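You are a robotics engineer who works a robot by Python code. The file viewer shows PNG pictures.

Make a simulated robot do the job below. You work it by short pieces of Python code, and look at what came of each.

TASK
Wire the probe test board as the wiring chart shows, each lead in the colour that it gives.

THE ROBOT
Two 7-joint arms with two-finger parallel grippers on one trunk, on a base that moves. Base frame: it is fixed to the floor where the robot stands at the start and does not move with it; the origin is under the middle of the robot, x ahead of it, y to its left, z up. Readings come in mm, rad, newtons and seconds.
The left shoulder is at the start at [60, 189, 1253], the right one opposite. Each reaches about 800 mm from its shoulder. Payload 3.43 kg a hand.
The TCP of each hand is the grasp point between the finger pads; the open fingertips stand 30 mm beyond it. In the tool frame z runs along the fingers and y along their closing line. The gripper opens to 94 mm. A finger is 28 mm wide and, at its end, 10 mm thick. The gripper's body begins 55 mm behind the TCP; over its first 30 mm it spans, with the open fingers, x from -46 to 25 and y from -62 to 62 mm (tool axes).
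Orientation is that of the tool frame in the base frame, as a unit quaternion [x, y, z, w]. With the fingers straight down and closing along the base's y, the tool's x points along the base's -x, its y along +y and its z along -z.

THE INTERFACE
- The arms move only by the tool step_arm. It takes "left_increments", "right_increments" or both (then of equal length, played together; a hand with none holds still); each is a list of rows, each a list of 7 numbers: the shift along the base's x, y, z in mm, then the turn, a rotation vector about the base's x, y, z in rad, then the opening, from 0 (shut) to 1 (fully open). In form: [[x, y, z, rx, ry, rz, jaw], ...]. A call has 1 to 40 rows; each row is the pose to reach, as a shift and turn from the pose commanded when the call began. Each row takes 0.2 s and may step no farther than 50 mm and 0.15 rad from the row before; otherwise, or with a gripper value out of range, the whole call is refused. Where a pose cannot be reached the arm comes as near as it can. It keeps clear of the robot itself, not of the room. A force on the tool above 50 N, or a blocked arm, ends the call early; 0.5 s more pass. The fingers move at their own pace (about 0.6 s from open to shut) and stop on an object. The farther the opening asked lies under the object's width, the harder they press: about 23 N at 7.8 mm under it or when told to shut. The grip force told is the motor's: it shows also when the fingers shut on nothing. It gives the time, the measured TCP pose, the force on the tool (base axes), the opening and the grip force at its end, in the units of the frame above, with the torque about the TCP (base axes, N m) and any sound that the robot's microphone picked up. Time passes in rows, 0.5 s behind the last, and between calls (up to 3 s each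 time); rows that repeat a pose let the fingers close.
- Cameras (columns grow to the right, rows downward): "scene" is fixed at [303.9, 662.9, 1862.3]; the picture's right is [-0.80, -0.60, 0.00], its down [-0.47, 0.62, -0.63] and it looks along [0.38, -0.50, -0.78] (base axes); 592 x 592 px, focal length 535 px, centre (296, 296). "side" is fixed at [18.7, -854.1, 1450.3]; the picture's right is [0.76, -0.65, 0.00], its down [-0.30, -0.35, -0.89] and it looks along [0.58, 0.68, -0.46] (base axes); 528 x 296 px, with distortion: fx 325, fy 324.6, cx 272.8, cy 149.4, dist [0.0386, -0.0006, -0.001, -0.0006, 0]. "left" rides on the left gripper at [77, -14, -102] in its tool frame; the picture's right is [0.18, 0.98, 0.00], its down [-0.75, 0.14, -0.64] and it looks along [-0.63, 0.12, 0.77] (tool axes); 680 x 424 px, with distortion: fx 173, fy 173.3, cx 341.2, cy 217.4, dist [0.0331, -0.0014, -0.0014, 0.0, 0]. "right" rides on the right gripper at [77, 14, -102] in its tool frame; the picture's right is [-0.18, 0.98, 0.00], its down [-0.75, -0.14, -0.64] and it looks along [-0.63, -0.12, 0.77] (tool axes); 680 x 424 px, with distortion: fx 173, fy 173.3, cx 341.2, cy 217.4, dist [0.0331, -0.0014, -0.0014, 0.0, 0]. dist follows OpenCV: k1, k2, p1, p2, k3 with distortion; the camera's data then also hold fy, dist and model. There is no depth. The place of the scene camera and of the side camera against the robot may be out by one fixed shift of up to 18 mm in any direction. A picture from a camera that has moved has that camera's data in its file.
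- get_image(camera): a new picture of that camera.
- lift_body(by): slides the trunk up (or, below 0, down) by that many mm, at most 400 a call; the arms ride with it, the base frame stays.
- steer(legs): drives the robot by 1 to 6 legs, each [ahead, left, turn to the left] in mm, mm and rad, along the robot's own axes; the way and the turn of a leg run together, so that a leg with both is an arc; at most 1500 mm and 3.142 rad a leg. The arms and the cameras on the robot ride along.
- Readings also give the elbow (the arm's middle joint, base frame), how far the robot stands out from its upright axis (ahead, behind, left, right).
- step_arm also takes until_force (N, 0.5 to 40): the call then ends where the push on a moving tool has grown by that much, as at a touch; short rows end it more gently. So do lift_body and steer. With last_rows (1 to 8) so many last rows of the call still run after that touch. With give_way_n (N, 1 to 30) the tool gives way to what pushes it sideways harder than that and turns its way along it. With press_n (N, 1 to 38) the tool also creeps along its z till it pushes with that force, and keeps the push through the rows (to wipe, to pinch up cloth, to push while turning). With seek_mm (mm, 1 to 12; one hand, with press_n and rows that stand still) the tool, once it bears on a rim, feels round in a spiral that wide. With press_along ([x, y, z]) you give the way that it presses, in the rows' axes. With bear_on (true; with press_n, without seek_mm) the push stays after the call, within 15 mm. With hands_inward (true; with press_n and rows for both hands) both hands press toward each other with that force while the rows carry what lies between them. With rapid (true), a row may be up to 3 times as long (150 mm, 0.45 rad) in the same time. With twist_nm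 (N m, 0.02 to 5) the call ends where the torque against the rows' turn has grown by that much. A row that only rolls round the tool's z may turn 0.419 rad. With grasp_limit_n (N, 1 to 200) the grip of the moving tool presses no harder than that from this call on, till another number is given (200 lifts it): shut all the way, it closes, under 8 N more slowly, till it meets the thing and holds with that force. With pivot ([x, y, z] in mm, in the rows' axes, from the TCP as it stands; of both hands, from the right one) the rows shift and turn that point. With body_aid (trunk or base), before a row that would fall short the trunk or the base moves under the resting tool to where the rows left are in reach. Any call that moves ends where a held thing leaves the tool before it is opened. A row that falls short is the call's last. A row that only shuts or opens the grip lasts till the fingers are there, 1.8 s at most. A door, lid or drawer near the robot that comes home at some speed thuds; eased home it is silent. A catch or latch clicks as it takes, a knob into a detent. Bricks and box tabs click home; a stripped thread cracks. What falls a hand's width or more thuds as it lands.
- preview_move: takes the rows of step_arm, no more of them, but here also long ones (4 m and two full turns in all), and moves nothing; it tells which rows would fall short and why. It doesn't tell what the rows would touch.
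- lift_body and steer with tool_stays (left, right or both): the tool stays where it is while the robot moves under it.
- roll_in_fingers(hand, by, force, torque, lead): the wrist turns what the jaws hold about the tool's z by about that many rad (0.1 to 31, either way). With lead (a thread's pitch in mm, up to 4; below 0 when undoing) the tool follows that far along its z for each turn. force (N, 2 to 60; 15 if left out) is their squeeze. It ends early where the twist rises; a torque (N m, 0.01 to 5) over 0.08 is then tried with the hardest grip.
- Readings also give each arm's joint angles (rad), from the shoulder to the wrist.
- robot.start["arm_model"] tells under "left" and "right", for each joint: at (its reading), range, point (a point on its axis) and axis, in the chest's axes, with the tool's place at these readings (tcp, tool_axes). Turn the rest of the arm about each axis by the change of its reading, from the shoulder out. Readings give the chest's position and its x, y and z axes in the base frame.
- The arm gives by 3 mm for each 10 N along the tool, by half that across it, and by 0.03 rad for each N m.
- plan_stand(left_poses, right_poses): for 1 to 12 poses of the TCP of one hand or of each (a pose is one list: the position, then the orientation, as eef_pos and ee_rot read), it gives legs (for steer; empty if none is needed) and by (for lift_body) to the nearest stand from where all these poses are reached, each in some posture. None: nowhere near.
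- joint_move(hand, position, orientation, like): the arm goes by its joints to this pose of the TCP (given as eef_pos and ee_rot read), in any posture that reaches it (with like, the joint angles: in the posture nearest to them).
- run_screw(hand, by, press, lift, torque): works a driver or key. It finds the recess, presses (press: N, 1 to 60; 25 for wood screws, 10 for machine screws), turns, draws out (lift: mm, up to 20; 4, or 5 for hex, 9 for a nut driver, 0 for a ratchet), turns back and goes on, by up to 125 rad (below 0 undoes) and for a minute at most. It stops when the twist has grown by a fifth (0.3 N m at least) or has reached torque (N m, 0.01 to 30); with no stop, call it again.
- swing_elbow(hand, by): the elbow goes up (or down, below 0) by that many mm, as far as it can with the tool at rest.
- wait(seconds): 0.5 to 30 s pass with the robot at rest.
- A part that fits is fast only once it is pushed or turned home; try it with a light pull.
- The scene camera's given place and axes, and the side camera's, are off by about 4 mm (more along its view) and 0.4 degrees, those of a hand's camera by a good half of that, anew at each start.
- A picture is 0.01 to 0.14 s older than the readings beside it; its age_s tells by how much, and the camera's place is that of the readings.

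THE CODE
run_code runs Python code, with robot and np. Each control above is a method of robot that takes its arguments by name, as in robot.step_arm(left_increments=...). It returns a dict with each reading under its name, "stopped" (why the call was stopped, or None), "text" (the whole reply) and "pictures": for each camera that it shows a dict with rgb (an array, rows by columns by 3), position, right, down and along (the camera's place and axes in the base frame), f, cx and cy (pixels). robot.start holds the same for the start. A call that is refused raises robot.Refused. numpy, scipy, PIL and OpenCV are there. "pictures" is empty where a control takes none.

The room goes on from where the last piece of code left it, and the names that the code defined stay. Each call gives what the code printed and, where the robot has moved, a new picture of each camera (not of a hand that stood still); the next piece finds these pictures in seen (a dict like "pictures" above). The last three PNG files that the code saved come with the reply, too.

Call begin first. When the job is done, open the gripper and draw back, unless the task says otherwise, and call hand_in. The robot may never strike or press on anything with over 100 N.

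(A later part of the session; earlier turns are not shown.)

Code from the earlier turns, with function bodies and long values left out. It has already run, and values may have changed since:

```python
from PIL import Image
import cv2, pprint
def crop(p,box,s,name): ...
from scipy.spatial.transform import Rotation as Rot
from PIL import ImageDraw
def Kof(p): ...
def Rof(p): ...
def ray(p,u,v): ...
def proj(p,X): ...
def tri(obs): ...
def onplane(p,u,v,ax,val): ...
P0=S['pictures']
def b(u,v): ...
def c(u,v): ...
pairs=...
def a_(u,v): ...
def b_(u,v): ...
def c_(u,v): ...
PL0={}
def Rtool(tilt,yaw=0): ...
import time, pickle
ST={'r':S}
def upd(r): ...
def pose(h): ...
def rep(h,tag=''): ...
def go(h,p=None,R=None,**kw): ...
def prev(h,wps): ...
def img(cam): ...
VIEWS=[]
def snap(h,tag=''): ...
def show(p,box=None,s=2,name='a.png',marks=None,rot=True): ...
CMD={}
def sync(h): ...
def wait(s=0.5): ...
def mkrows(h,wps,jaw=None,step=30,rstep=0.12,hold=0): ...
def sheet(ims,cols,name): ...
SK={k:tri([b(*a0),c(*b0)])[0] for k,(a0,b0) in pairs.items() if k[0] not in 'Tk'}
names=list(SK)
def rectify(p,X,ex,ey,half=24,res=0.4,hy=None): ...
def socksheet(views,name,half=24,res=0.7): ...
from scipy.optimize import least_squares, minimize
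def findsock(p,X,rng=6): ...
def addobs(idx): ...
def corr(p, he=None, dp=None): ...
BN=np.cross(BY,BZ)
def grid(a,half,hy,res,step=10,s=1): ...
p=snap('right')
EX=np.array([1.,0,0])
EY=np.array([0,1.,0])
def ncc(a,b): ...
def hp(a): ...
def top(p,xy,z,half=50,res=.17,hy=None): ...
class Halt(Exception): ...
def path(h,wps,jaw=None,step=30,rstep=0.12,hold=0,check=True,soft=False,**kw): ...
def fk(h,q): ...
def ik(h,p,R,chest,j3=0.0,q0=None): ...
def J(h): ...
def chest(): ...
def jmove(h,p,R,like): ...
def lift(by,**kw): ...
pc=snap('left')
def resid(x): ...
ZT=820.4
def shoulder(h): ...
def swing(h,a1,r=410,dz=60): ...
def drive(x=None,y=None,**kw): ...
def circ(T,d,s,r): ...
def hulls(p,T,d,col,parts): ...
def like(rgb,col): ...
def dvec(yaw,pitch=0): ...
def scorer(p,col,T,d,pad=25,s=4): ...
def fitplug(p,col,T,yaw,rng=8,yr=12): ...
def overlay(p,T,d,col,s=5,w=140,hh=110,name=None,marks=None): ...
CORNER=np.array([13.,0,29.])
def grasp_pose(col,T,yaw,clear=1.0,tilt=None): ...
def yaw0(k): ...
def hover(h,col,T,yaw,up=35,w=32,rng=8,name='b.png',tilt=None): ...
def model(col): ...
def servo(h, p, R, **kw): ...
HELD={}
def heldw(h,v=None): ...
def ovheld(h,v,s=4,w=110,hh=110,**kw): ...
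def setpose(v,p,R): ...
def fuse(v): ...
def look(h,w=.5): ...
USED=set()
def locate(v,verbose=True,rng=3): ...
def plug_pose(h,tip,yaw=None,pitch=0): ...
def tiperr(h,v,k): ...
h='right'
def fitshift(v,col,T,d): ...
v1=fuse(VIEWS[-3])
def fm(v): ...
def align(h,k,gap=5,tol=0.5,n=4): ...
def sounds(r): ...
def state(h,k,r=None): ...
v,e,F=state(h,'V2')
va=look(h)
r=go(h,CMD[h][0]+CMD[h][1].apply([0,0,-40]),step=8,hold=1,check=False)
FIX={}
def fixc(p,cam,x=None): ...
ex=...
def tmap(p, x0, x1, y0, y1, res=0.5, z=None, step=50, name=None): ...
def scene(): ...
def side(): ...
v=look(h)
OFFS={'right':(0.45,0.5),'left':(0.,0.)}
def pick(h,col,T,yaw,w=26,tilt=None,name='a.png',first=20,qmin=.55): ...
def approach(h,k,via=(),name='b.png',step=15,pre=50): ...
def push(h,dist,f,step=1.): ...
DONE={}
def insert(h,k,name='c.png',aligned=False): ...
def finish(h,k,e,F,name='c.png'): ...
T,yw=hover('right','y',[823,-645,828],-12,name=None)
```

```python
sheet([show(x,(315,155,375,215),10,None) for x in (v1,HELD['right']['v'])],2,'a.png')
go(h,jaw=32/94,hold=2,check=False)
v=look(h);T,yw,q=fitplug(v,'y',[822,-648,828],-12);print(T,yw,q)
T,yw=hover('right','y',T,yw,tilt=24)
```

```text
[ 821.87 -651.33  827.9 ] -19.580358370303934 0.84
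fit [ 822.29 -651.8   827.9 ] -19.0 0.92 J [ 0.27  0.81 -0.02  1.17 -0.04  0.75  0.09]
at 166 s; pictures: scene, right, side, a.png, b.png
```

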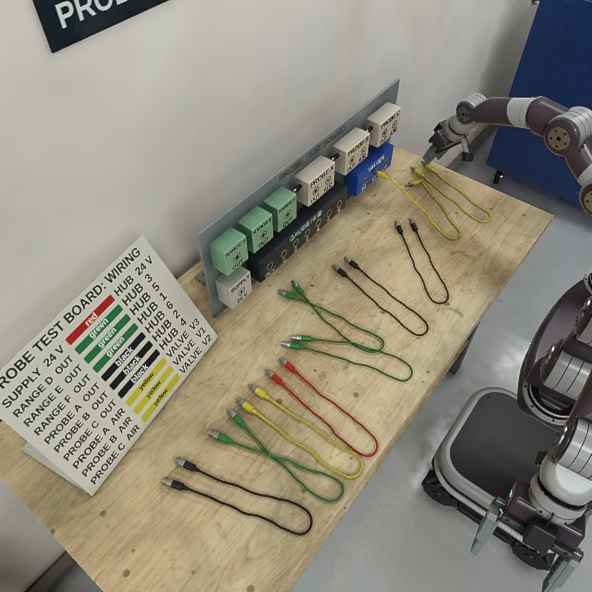

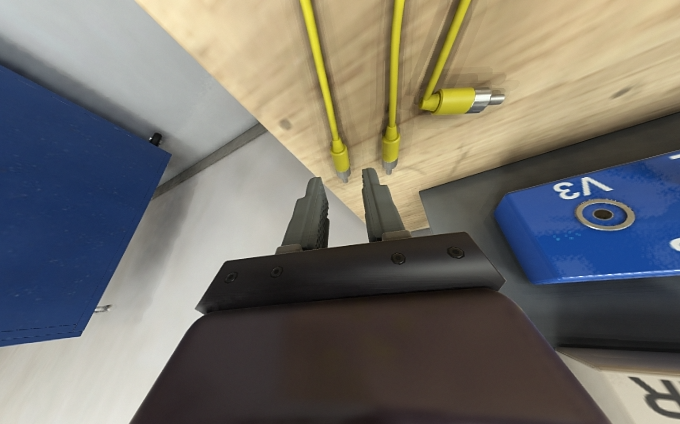

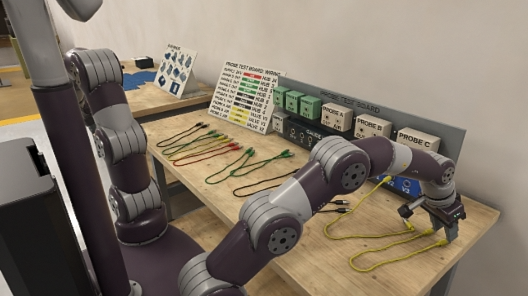

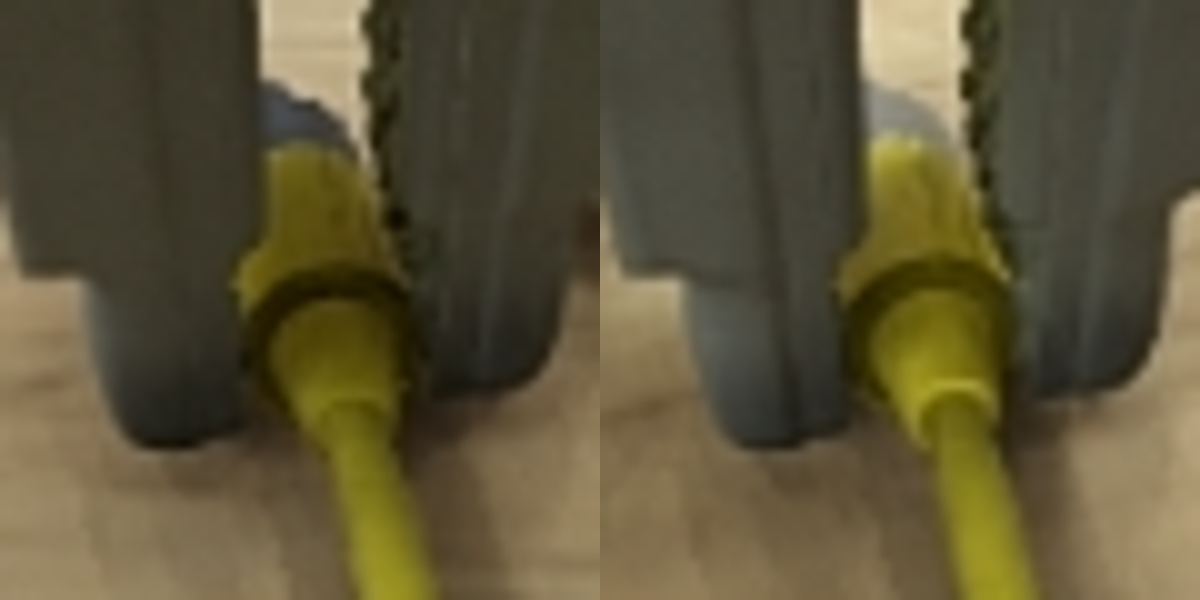

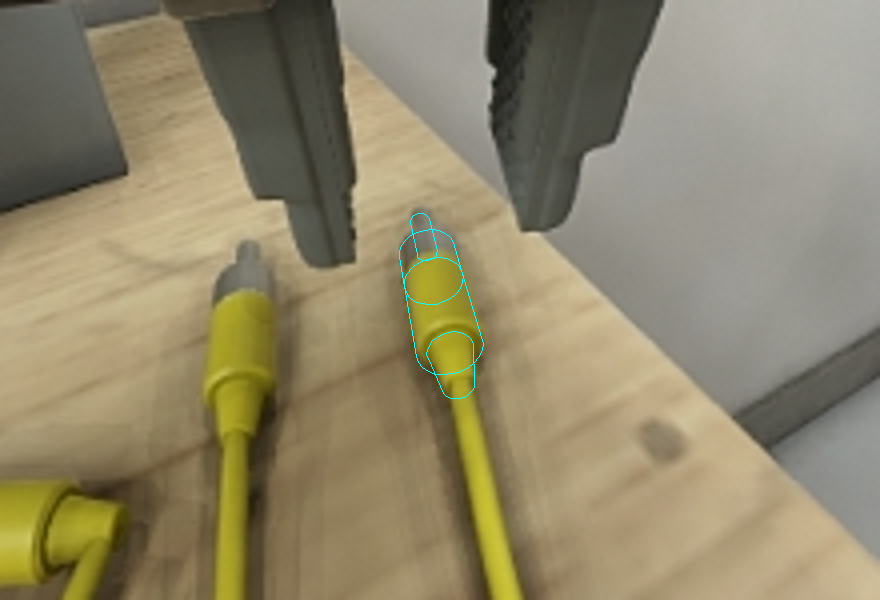

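```python
def model(col):
    if col=='y': return dict(tip=[(0,2.6),(12.5,2.6)],nut=[(12.5,7.3),(23,7.3)],body=[(23,7.3),(43,7.3)],boot=[(43,5.1),(52,3.3)],R=7.5,ins=12,corner=39)
    return dict(tip=[(0,3.5),(10.5,3.5)],nut=[(10.5,6.7),(21,6.7)],body=[(21,6.7),(41,6.7)],boot=[(41,4.5),(50,2.9)],R=6.9,ins=10,corner=37.5)
TILT=25;CORNER=np.array([12.,0,30.])
OFFS={'right':(0.45,0.9),'left':(0.,0.4)}
pick('right','y',T,yw)
wait(1);print(ST['r']['right_gripper_width'])
T,d=heldw(h)
approach(h,'V3',[plug_pose(h,[T[0]-15,T[1]+25,905],-12)])
```

```text
fit [ 821.43 -650.7   827.9 ] -18.5 0.91
touch True off [0.8  0.65 0.28] [0.12, 0.03, 0.1]
width 13.3 13.3 F [-0.08, 0.28, -0.2] held [-26.18   0.45  38.76] J [ 0.27  0.81  0.    1.18 -0.03  0.72  0.08]
13.3
locate ['Bo', 'Ba', 'H6', 'V1'] [-0.03  0.4  -0.26] res 0.4
(array([-19.62,   0.59,  -1.3 ]), array([-0.05,  0.12])) J [ 0.01  0.77 -0.03  1.12 -0.01  0.84  0.02] F [0.13, -0.08, -0.25] w 13.3
at 181 s; pictures: scene, right, side, a.png, b.png
```

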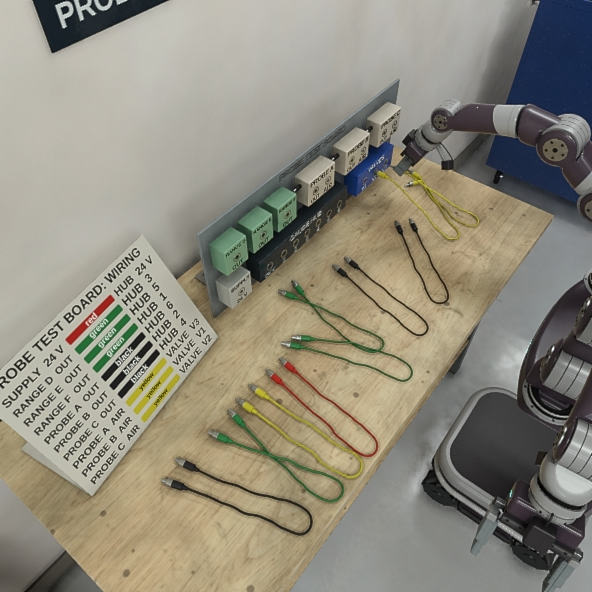

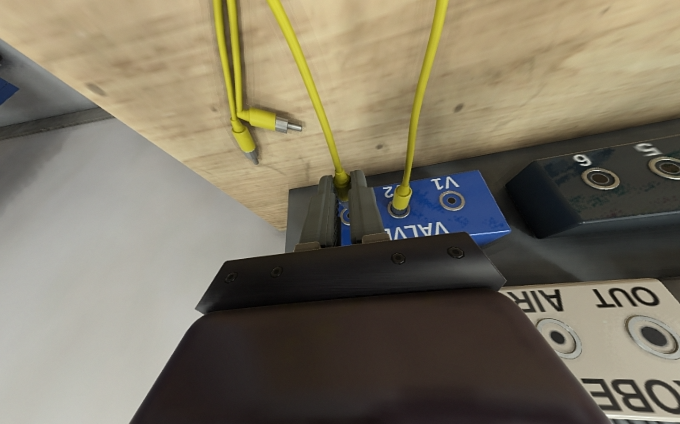

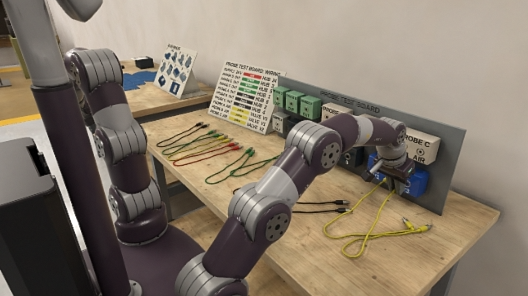

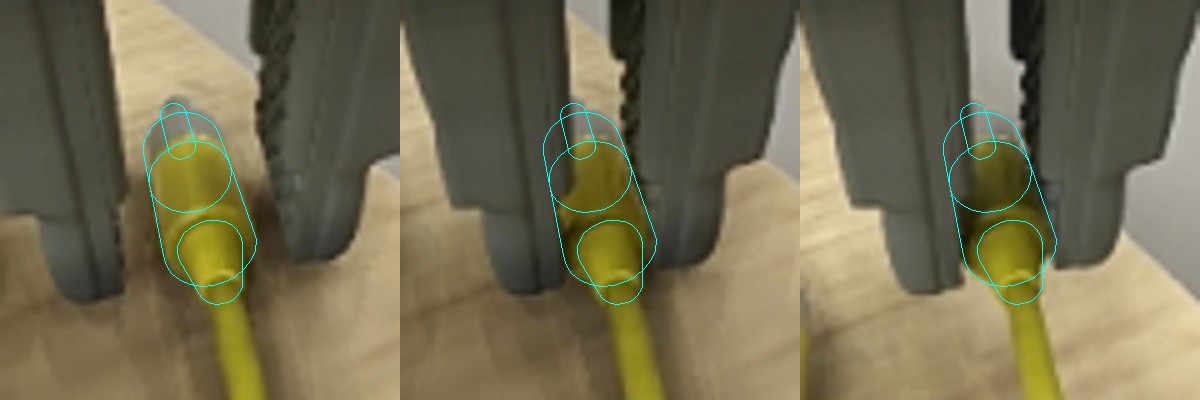

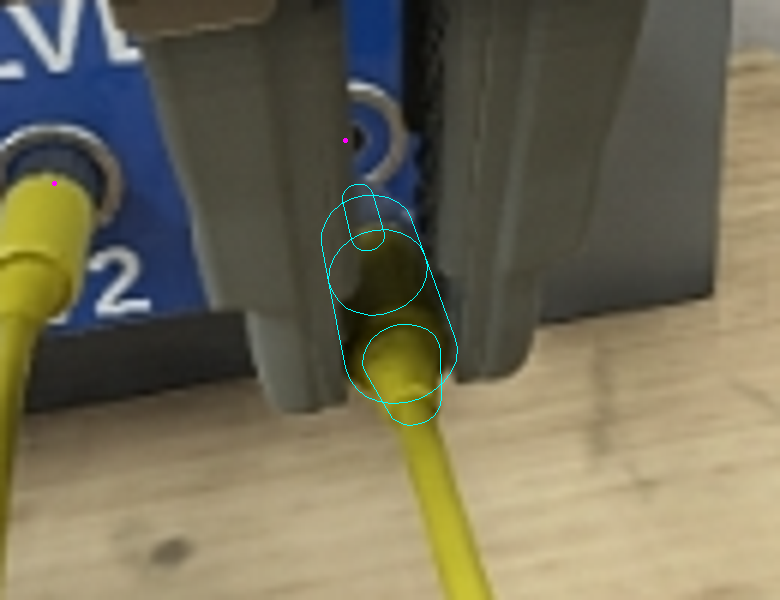

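```python
HELD[h]['T']=HELD[h]['T']+Rtool(25).inv().apply([0,0,.4])
insert(h,'V3')
path(h,[(CMD[h][0]+[-30,0,10],None),([740,-560,940],Rtool(25,10))],step=25)
v=look(h);tmap(v,650,900,-680,-400,.35,ZT+7.5,20,'a.png')
```

```text
err [-19.61   0.6   -0.89] ang [-0.05  0.12]
err [-3.44  0.2  -0.4 ] ang [-0.09  0.04]
first [4.78 0.17 1.03] [-0.94 -0.3   1.44] []
OFF by 19.606126701709073 [ 830.9 -485.   930.4] [ 850.49 -484.46  929.9 ]
time_s: 188.8
left_eef_pos: [170.7, 316.1, 1017.7]
left_ee_rot: [0.714, -0.656, -0.181, -0.163]
left_ft_force: [0.6, -0.4, 0.4]
left_ft_torque: [-0.02, -0.01, -0.01]
left_gripper_width: 93.8
left_gripper_force: 0.0
left_joint angles: [1.656, 0.04, 0.033, 1.885, -0.007, 0.693, 0.007]
left_elbow: [199.7, -44.5, 1269.0]
right_eef_pos: [830.9, -485.0, 930.4]
right_ee_rot: [0.014, 0.977, -0.004, 0.214]
right_ft_force: [-10.9, 0.9, 4.8]
right_ft_torque: [0.04, 0.12, 0.02]
right_gripper_width: 13.3
right_gripper_force: 23.1
right_joint angles: [0.014, 0.93, -0.091, 0.902, -0.007, 0.969, 0.014]
right_elbow: [472.2, -478.2, 1125.7]
right hand out of reach, approached as far as the arm can: row 9 (row 9: joint 6 at its end (1 is at the shoulder); short by 3.0 mm and 0.0 rad)
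right joints allow a turn about the tool's z of: [2.967, -2.967]
trunk travel left (down, up): [-525.0, 465.0]
robot x, y, heading: [146.3, -284.0, -0.001]
stands out: [711.0, 248.0, 632.0, 255.0]
chest position: [144.7, -282.8, 952.6]
chest axes: [[1.0, -0.0041, 0.001], [0.0041, 1.0, -0.0008], [-0.001, 0.0008, 1.0]]
home [5.72 0.15 1.09] [-10.95   0.14   3.94] [] False
Traceback (most recent call last):
  File "code30", line 3, in <module>
    insert(h,'V3')
    ~~~~~~^^^^^^^^
  File "code27", line 39, in insert
    ovheld(h,v,s=6,w=130,hh=100,name=name,marks=proj(v,[SK[k] for k in names]));raise Halt('no snap')
                                                                                ^^^^^^^^^^^^^^^^^^^^^
Halt: no snap
at 189 s; pictures: scene, right, side, c.png
```

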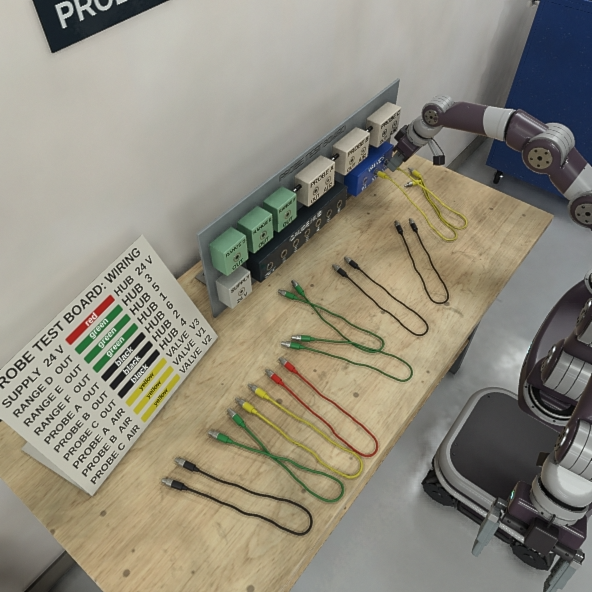

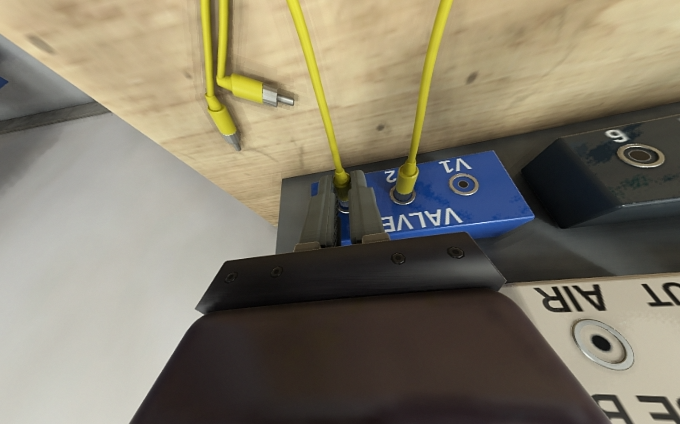

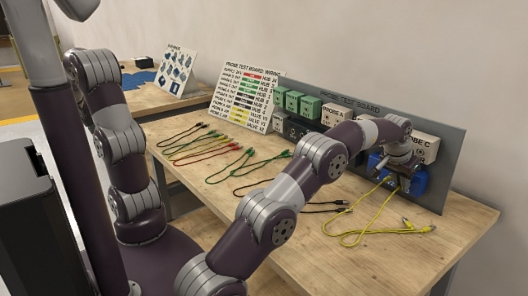

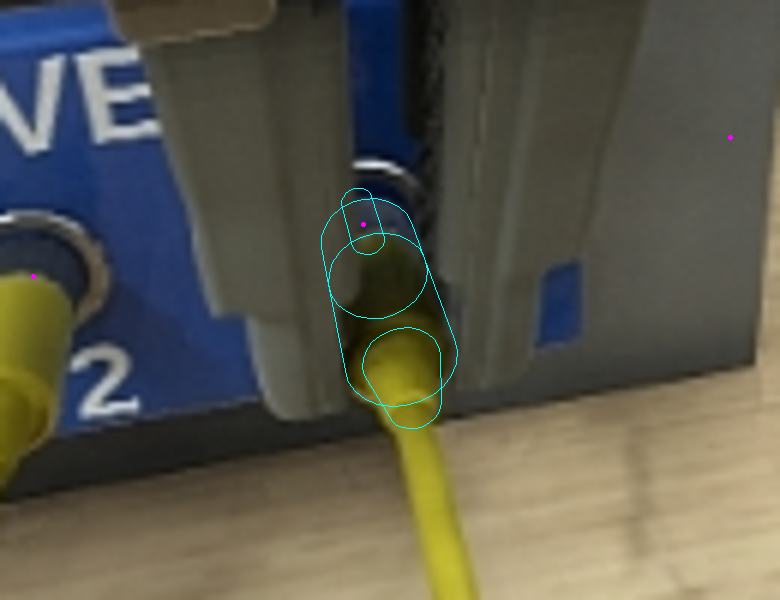

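```python
r=go(h,CMD[h][0]-BN*22,step=2,hold=2,check=False,soft=True);wait(.5);print(state(h,'V3')[1:]);sync(h)
lift(80,tool_stays='right');print(J(h),chest());print(state(h,'V3')[1:])
HELD[h]['T']=HELD[h]['T']+Rtool(25).inv().apply([0,0,-.9]);OFFS['right']=(0.35,0.4)
print(prev(h,[plug_pose(h,SK['V3']+BN*30)]))
insert(h,'V3')
path(h,[(CMD[h][0]+[-30,0,10],None),([740,-560,940],Rtool(25,10))],step=25)
v=look(h);tmap(v,650,900,-680,-400,.35,ZT+7.5,20,'a.png')
```

```text
(array([-11.29,   0.66,  -1.56]), array([ 0.12,  0.21, -0.61]))
[ 0.01  0.87  0.01  1.18 -0.01  0.65  0.02] [ 146.8 -282.  1033.3]
(array([-11.05,   0.68,  -1.25]), array([ 0.08, -0.13, -0.46]))
every row is in reach
err [-11.08   0.68  -2.14] ang [-0.09  0.03]
err [-5.53  0.15 -0.04] ang [-0.15 -0.  ]
first [4.79 0.2  0.17] [-0.09 -0.26  1.  ] []
home [9.93 0.1  0.13] [-6.83  0.4   1.6 ] ['heard: snap'] True
pull [10.06  0.04  0.3 ] [3.12 0.24 0.6 ] []
again [10.11  0.07  0.31] [-2.87  1.05  0.72] []
released V3 []
at 217 s; pictures: scene, right, left, side, c.png, a.png
```

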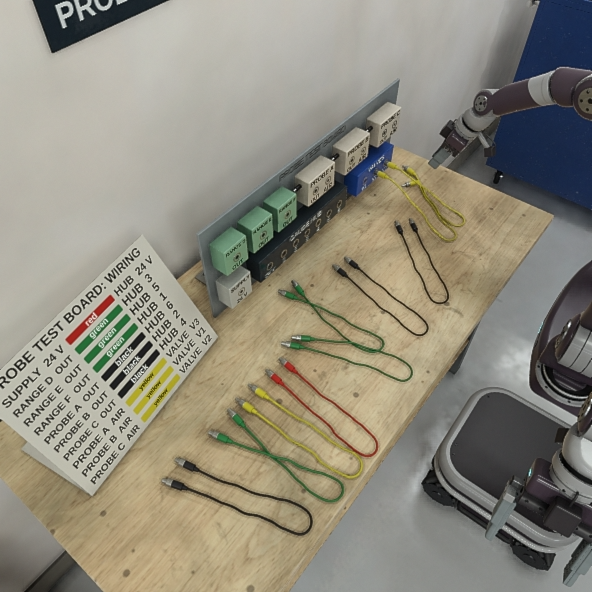

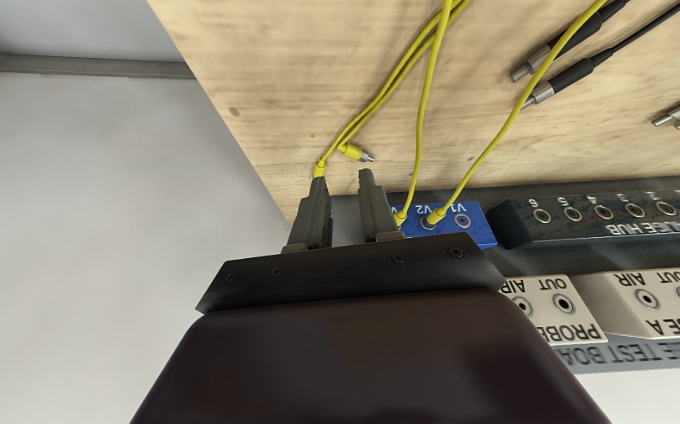

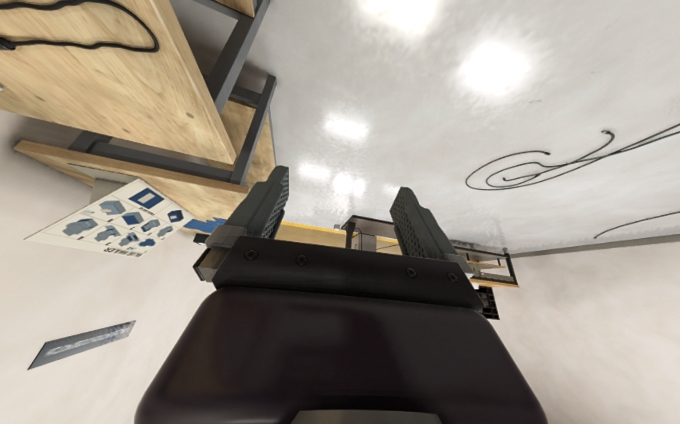

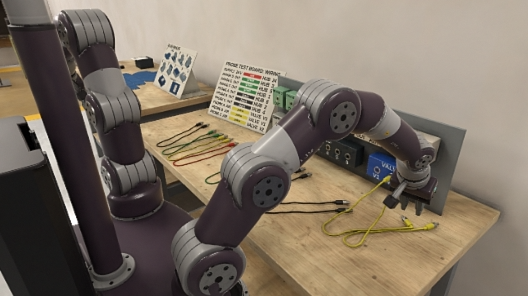

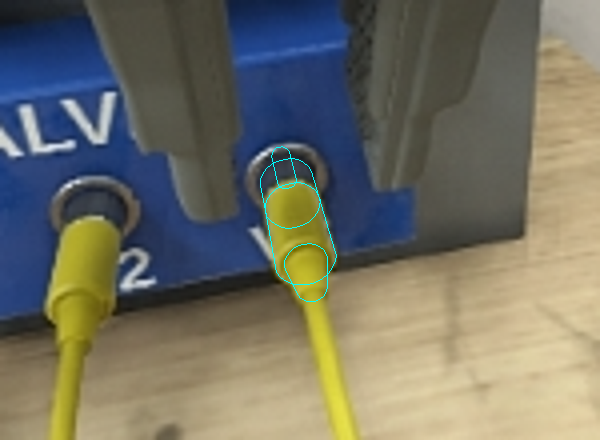

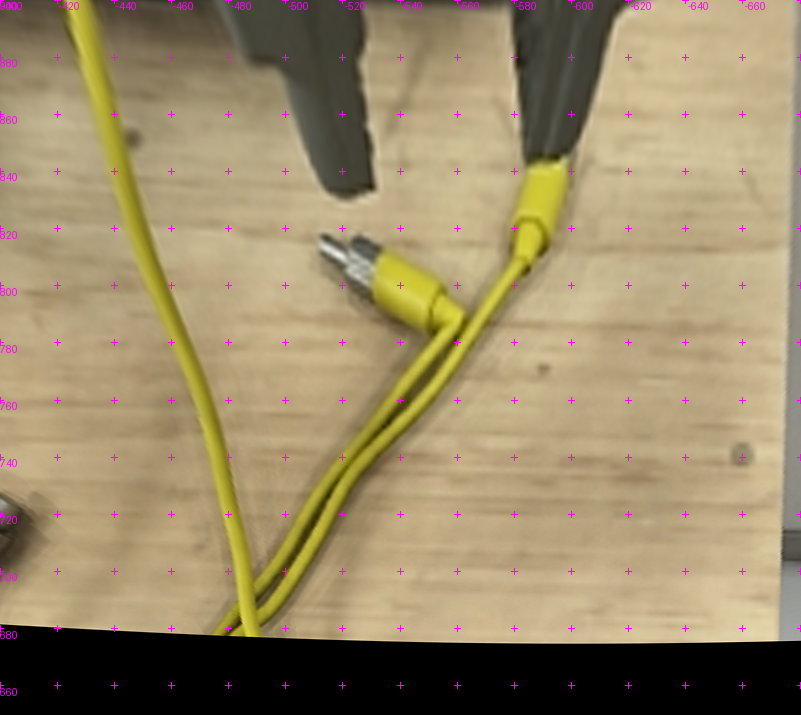

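```python
def ikc(h,p,R): 
    q,e=ik(h,np.array(p),R,chest(),J(h)[2],J(h));return q.round(2),round(e,1)
print(ikc(h,*grasp_pose('y',[817,-512],58)))
go(h,[770,-560,930],Rtool(25,58),step=20)
T,yw=hover(h,'y',[817,-512,828],58)
```

```text
(array([ 0.26,  1.11,  0.13,  0.77,  0.48,  1.05, -1.5 ]), np.float64(0.0))
Traceback (most recent call last):
  File "code32", line 5, in <module>
    go(h,[770,-560,930],Rtool(25,58),step=20)
    ~~^^^^^^^^^^^^^^^^^^^^^^^^^^^^^^^^^^^^^^^
  File "code4", line 33, in go
    def go(h,p=None,R=None,**kw): return path(h,[(p,R)],**kw)
                                         ~~~~^^^^^^^^^^^^^^^^
  File "code11", line 9, in path
    if not t.startswith('every row is in reach'): raise Halt(t)
                                                  ^^^^^^^^^^^^^
Halt: right hand would fall short: row 7 (row 7: joint 6 at its end (1 is at the shoulder); short by 7.0 mm and 0.157 rad; another posture of the arm reaches the last pose; with body_aid the robot looks for a place from which the rows are in reach)
at 217 s; pictures: scene, side
```

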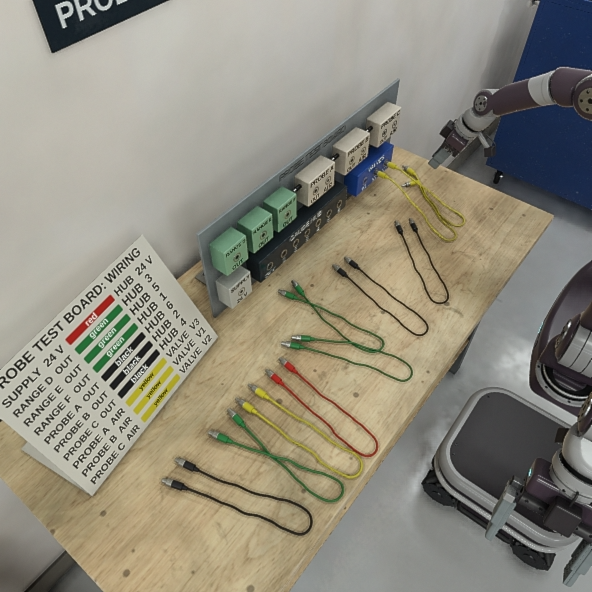

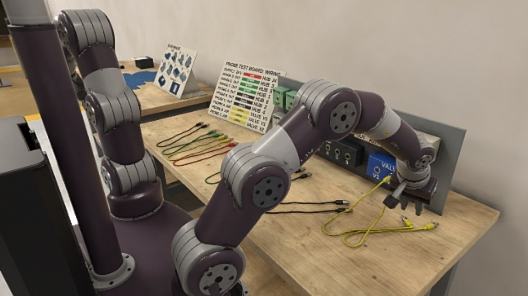

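```python
def trunk(z,stay=None):
    by=z-chest()[2]
    if abs(by)>8:
        lift(by,**({'tool_stays':stay} if stay else {}))
drive(y=-400,tool_stays='right');trunk(1110,'right');print(J(h))
print(ikc(h,*grasp_pose('y',[817,-512],58)))
go(h,[770,-560,920],Rtool(25,58),step=20)
T,yw=hover(h,'y',[817,-512,828],58)
```

```text
base [142.4, -400.5, -0.008]
[-0.02  0.68  0.22  1.53  0.23  0.28 -0.36]
(array([ 0.05,  1.14,  0.22,  0.86,  0.55,  0.78, -1.44]), np.float64(0.0))
fit [ 812.38 -523.86  827.9 ] 50.2 0.91 J [ 0.05  1.09  0.15  0.94  0.53  0.81 -1.41]
at 226 s; pictures: scene, right, left, side, b.png
```

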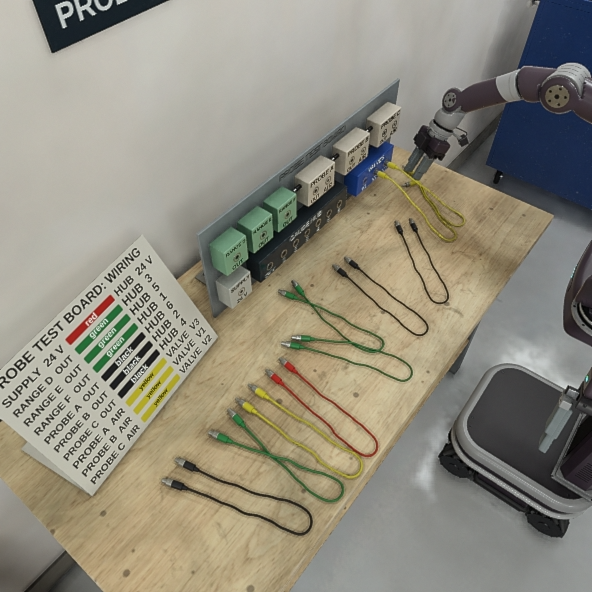

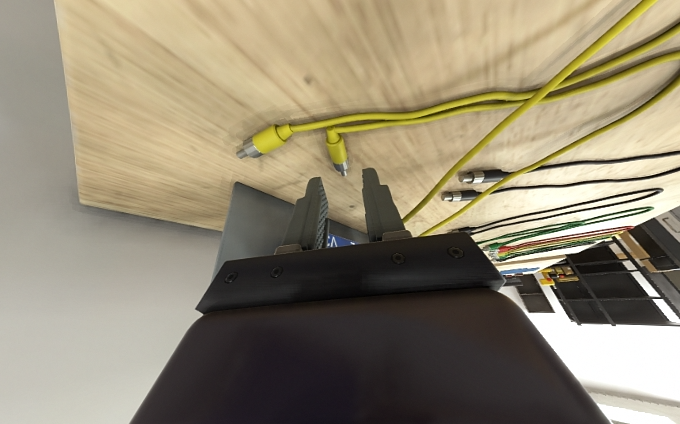

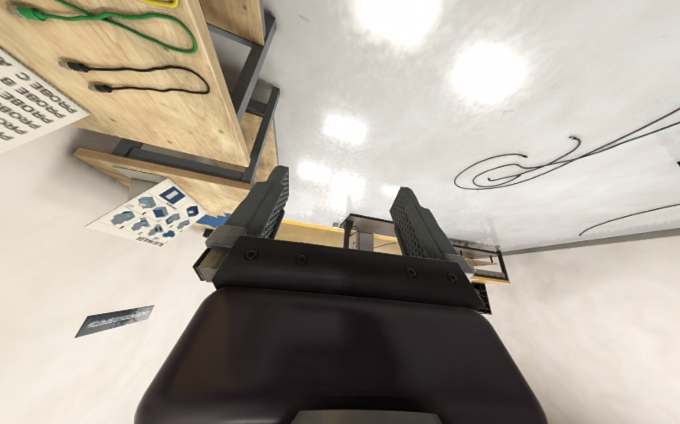

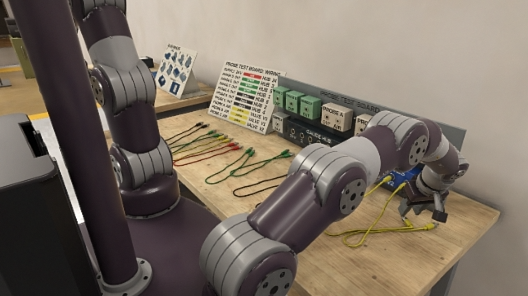

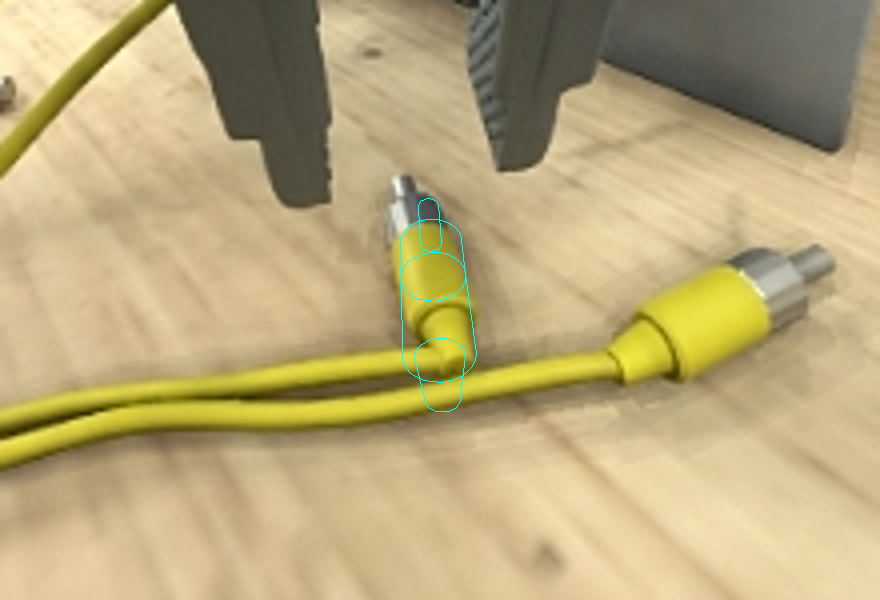

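```python
def scorer(p,col,T,d,pad=28,s=4):
    H=np.vstack(hulls(p,T,d,col,['tip','body','boot']));x0,y0=np.maximum(H.min(0)-pad,0).astype(int);x1,y1=np.minimum(H.max(0)+pad,[680,424]).astype(int)
    rgb=cv2.resize(p['rgb'][y0:y1,x0:x1],None,fx=s,fy=s,interpolation=cv2.INTER_CUBIC)
    L=like(rgb,col);a=rgb.astype('f4')+4
    sat=(a.max(2)-a.min(2))/a.max(2);Mt=np.clip((0.2-sat)/0.15,-.5,.5)
    if col=='k': Mt=np.minimum(Mt,-L)
    ker=cv2.getStructuringElement(cv2.MORPH_ELLIPSE,(4*s+1,4*s+1))
    def mask(hs):
        m=np.zeros(L.shape,'u1')
        for h in hs: cv2.fillConvexPoly(m,np.round(((h+.5-[x0,y0])*s-.5)*16).astype('i4'),255,cv2.LINE_AA,4)
        return m
    def f(T,d):
        hs=hulls(p,T,d,col,['body','boot','nut','tip']);m=mask(hs[:2]);n=cv2.subtract(mask(hs[2:]),m);ring=cv2.subtract(cv2.dilate(m,ker),m)
        k=255*s*s
        return float((L*m).sum()-(L*ring).sum()+1.5*(Mt*n).sum())/k,(float(m.sum())+float(ring.sum())+1.5*float(n.sum()))/k
    return f
def fitplug(p,col,T,yaw,rng=8,yr=12):
    z=ZT+model(col)['R'];C=np.array([T[0],T[1],z])-dvec(yaw)*30;f=scorer(p,col,C+dvec(yaw)*30,dvec(yaw))
    def c(x):
        d=dvec(x[2]);s,a=f(np.array([x[0],x[1],z])+d*30,d);return -200*s/a
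    g=[(c(x),tuple(x)) for x in ([C[0]+a,C[1]+b_,yaw+e] for a in np.arange(-rng,rng+.1,4) for b_ in np.arange(-rng,rng+.1,4) for e in (-yr,0,yr))]
    x=np.array(min(g)[1])
    for k in (2,.7): x=minimize(c,x,method='Nelder-Mead',options=dict(xatol=.04,fatol=.02,initial_simplex=x+np.vstack([np.zeros(3),np.diag([k,k,2*k])]))).x
    d=dvec(x[2]);T=np.array([x[0],x[1],z])+d*30
    return T,x[2],round(-c(x)/100,2)
v=fuse(VIEWS[-1]);t0=time.time();T,yw,q=fitplug(v,'y',[817,-512],58);print(T,yw,q,time.time()-t0)
ims=[overlay(v,T,dvec(yw),'y',s=5,w=90,hh=90)]
for vv,k in ((fuse(p),'k2a'),(fuse(pc),'rb')):
    T_,y_,q=fitplug(vv,k[0],PL0[k][0]+[4,2,0],yaw0(k));print(T_,y_,q);ims.append(overlay(vv,T_,dvec(y_),k[0],s=5,w=90,hh=90))
sheet(ims,3,'a.png')
```

```text
[ 812.6  -514.05  827.9 ] 60.991233854387715 0.72 0.6458625793457031
[ 797.91 -133.09  827.3 ] -14.014641121033847 0.64
[731.37 171.78 827.3 ] -7.336694101945149 0.44
at 226 s; pictures: a.png
```

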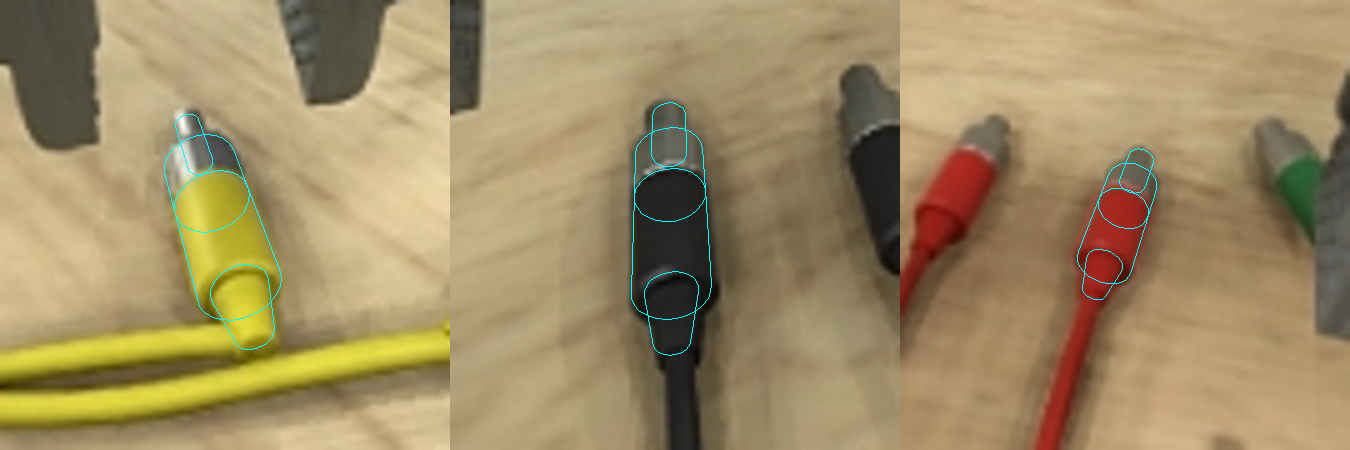

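```python
pick(h,'y',T,yw,qmin=.4)
T,d=heldw(h)
path(h,[plug_pose(h,[785,-525,900],40),plug_pose(h,[780,-520,960],10)],step=15,rstep=.1)
print(J(h));trunk(1170)
approach(h,'Ca')
print(prev(h,[plug_pose(h,SK['Ca']+BN*30)]))
```

```text
fit [ 811.85 -515.33  827.9 ] 61.6 0.7
touch True off [ 0.01  1.38 -0.63] [-0.16, 0.1, 0.62]
width 13.9 13.9 F [0.28, 0.09, -0.37] held [-26.6    0.35  39.71] J [ 0.07  1.11  0.16  0.91  0.55  0.85 -1.49]
[-0.11  0.59  0.21  1.5   0.07  0.39 -0.13]
locate ['Bo', 'Ba', 'Co', 'H4', 'H5', 'H6', 'V1'] [-0.92  0.37  0.07] res 0.125
(array([-20.66,   0.57,  -0.6 ]), array([-0.17, -0.25])) J [-0.18  0.85  0.1   1.16 -0.15  0.62  0.31] F [-0.11, -0.32, -0.02] w 13.9
every row is in reach
at 243 s; pictures: scene, right, left, side, a.png, b.png
```

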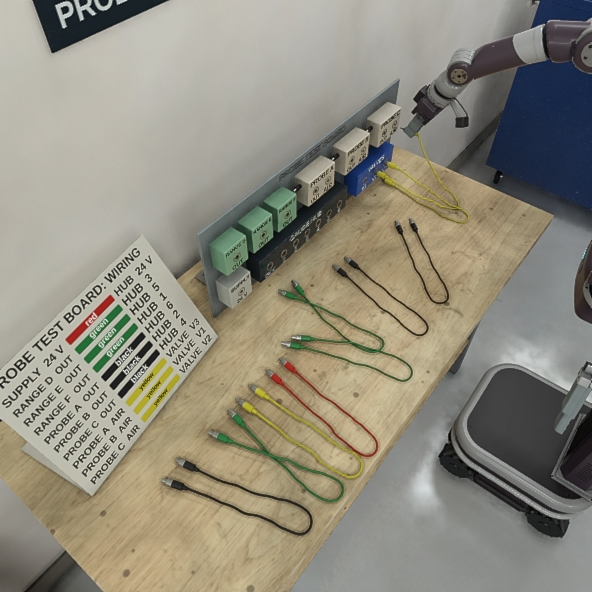

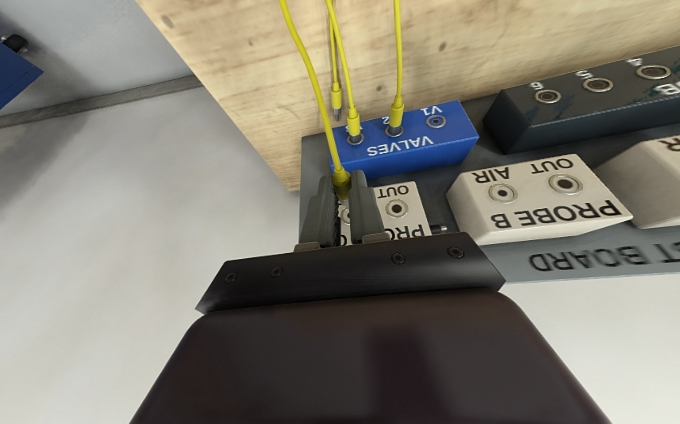

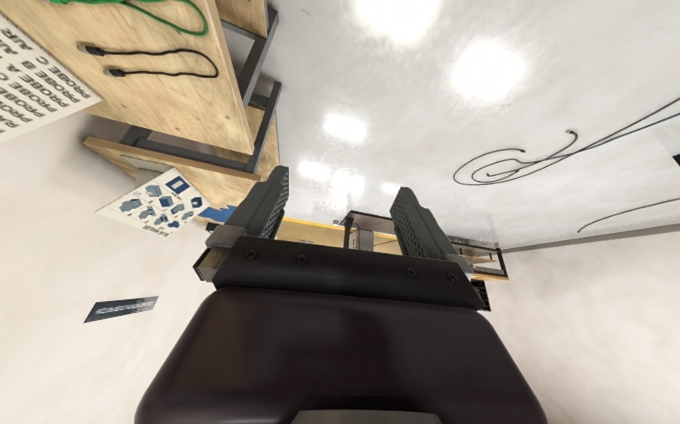

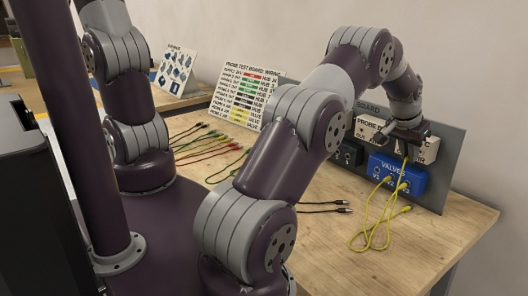

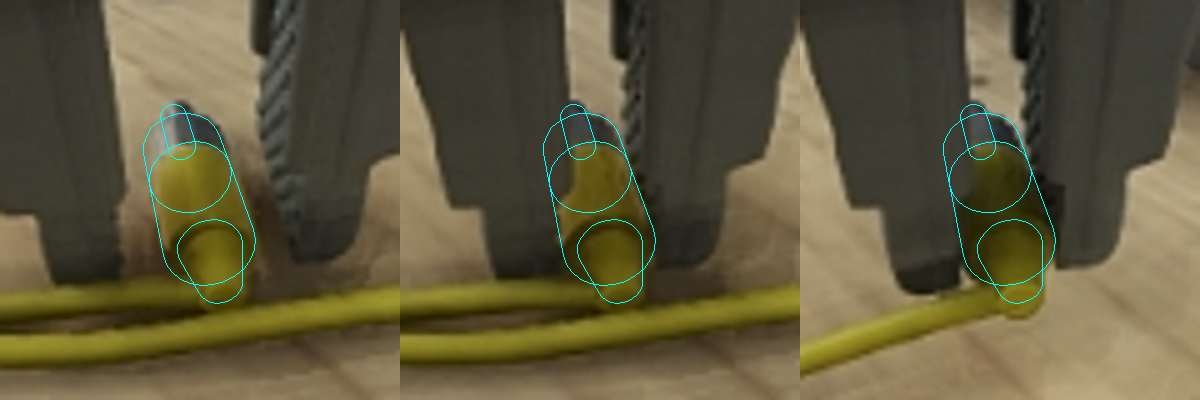

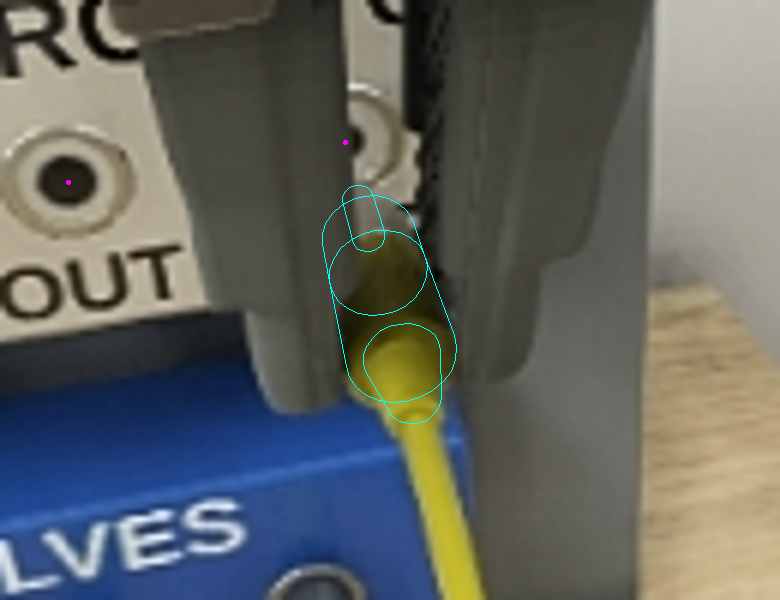

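```python
insert(h,'Ca',name=None)
path(h,[(CMD[h][0]+[-40,0,10],None),([700,-600,1040],Rtool(30,20))],step=25)
v=look(h);print(J(h));show(v,(150,0,560,260),3,'a.png')
crop(img('side'),(330,130,470,280),6,'b.png')
```

```text
err [-20.62   0.56  -0.58] ang [-0.15 -0.25]
err [-5.18  0.24 -1.3 ] ang [-0.15 -0.21]
err [-4.88  0.16 -0.15] ang [-0.16 -0.2 ]
first [ 6.85 -0.3   0.26] [-0.81  1.57 -1.04] []
home [12.42 -0.28  0.28] [-7.7   1.33 -0.77] ['heard: snap'] True
pull [12.2  -0.38  0.39] [ 4.04  0.56 -1.17] []
again [12.37 -0.31  0.27] [-2.91  0.56 -1.23] []
released Ca []
[ 0.11  0.34  0.49  1.58  0.77  0.33 -1.15]
at 266 s; pictures: scene, right, side, a.png, b.png
```

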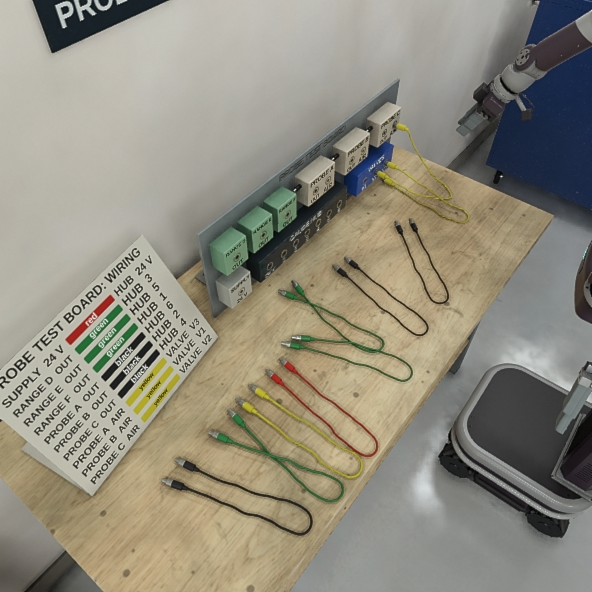

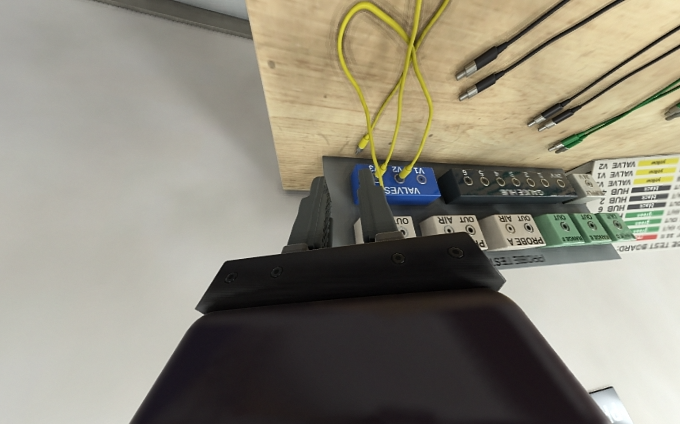

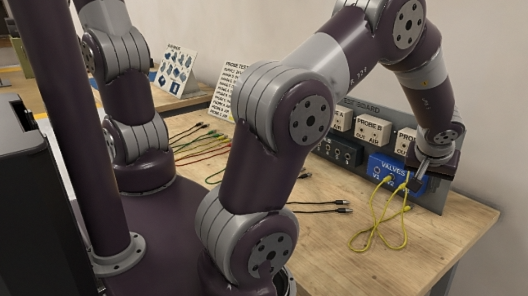

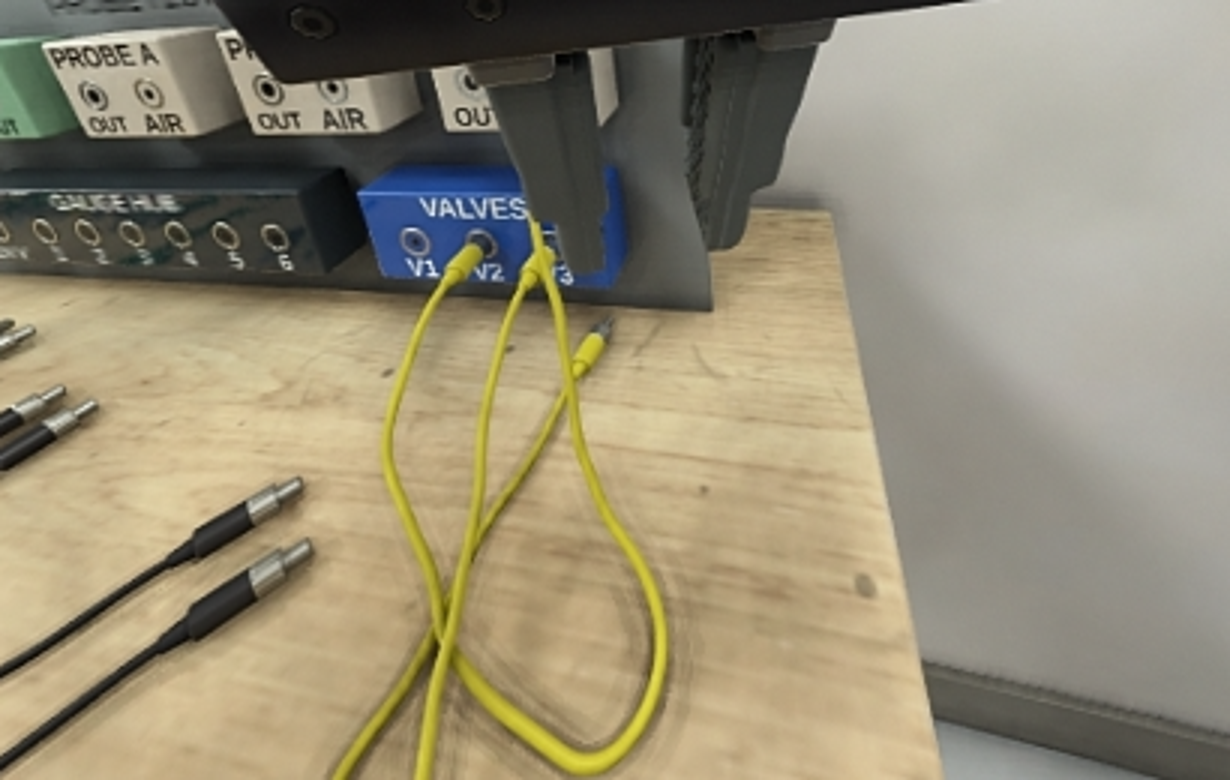

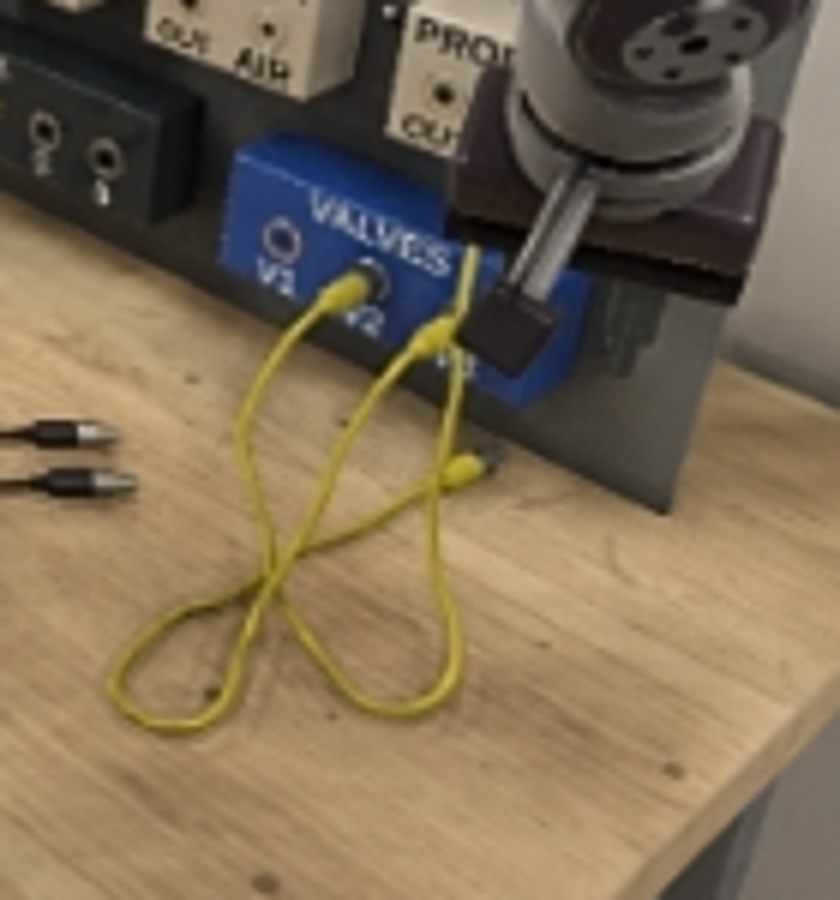

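```python
go(h,[640,-470,990],Rtool(12,0),step=25,check=True);print(J(h))
v=look(h);tmap(v,520,900,-620,-260,.4,ZT+2.5,20,'a.png')
```

```text
[-0.3   0.56  0.24  1.71 -0.15  0.44  0.43]
at 268 s; pictures: scene, right, side, a.png
```

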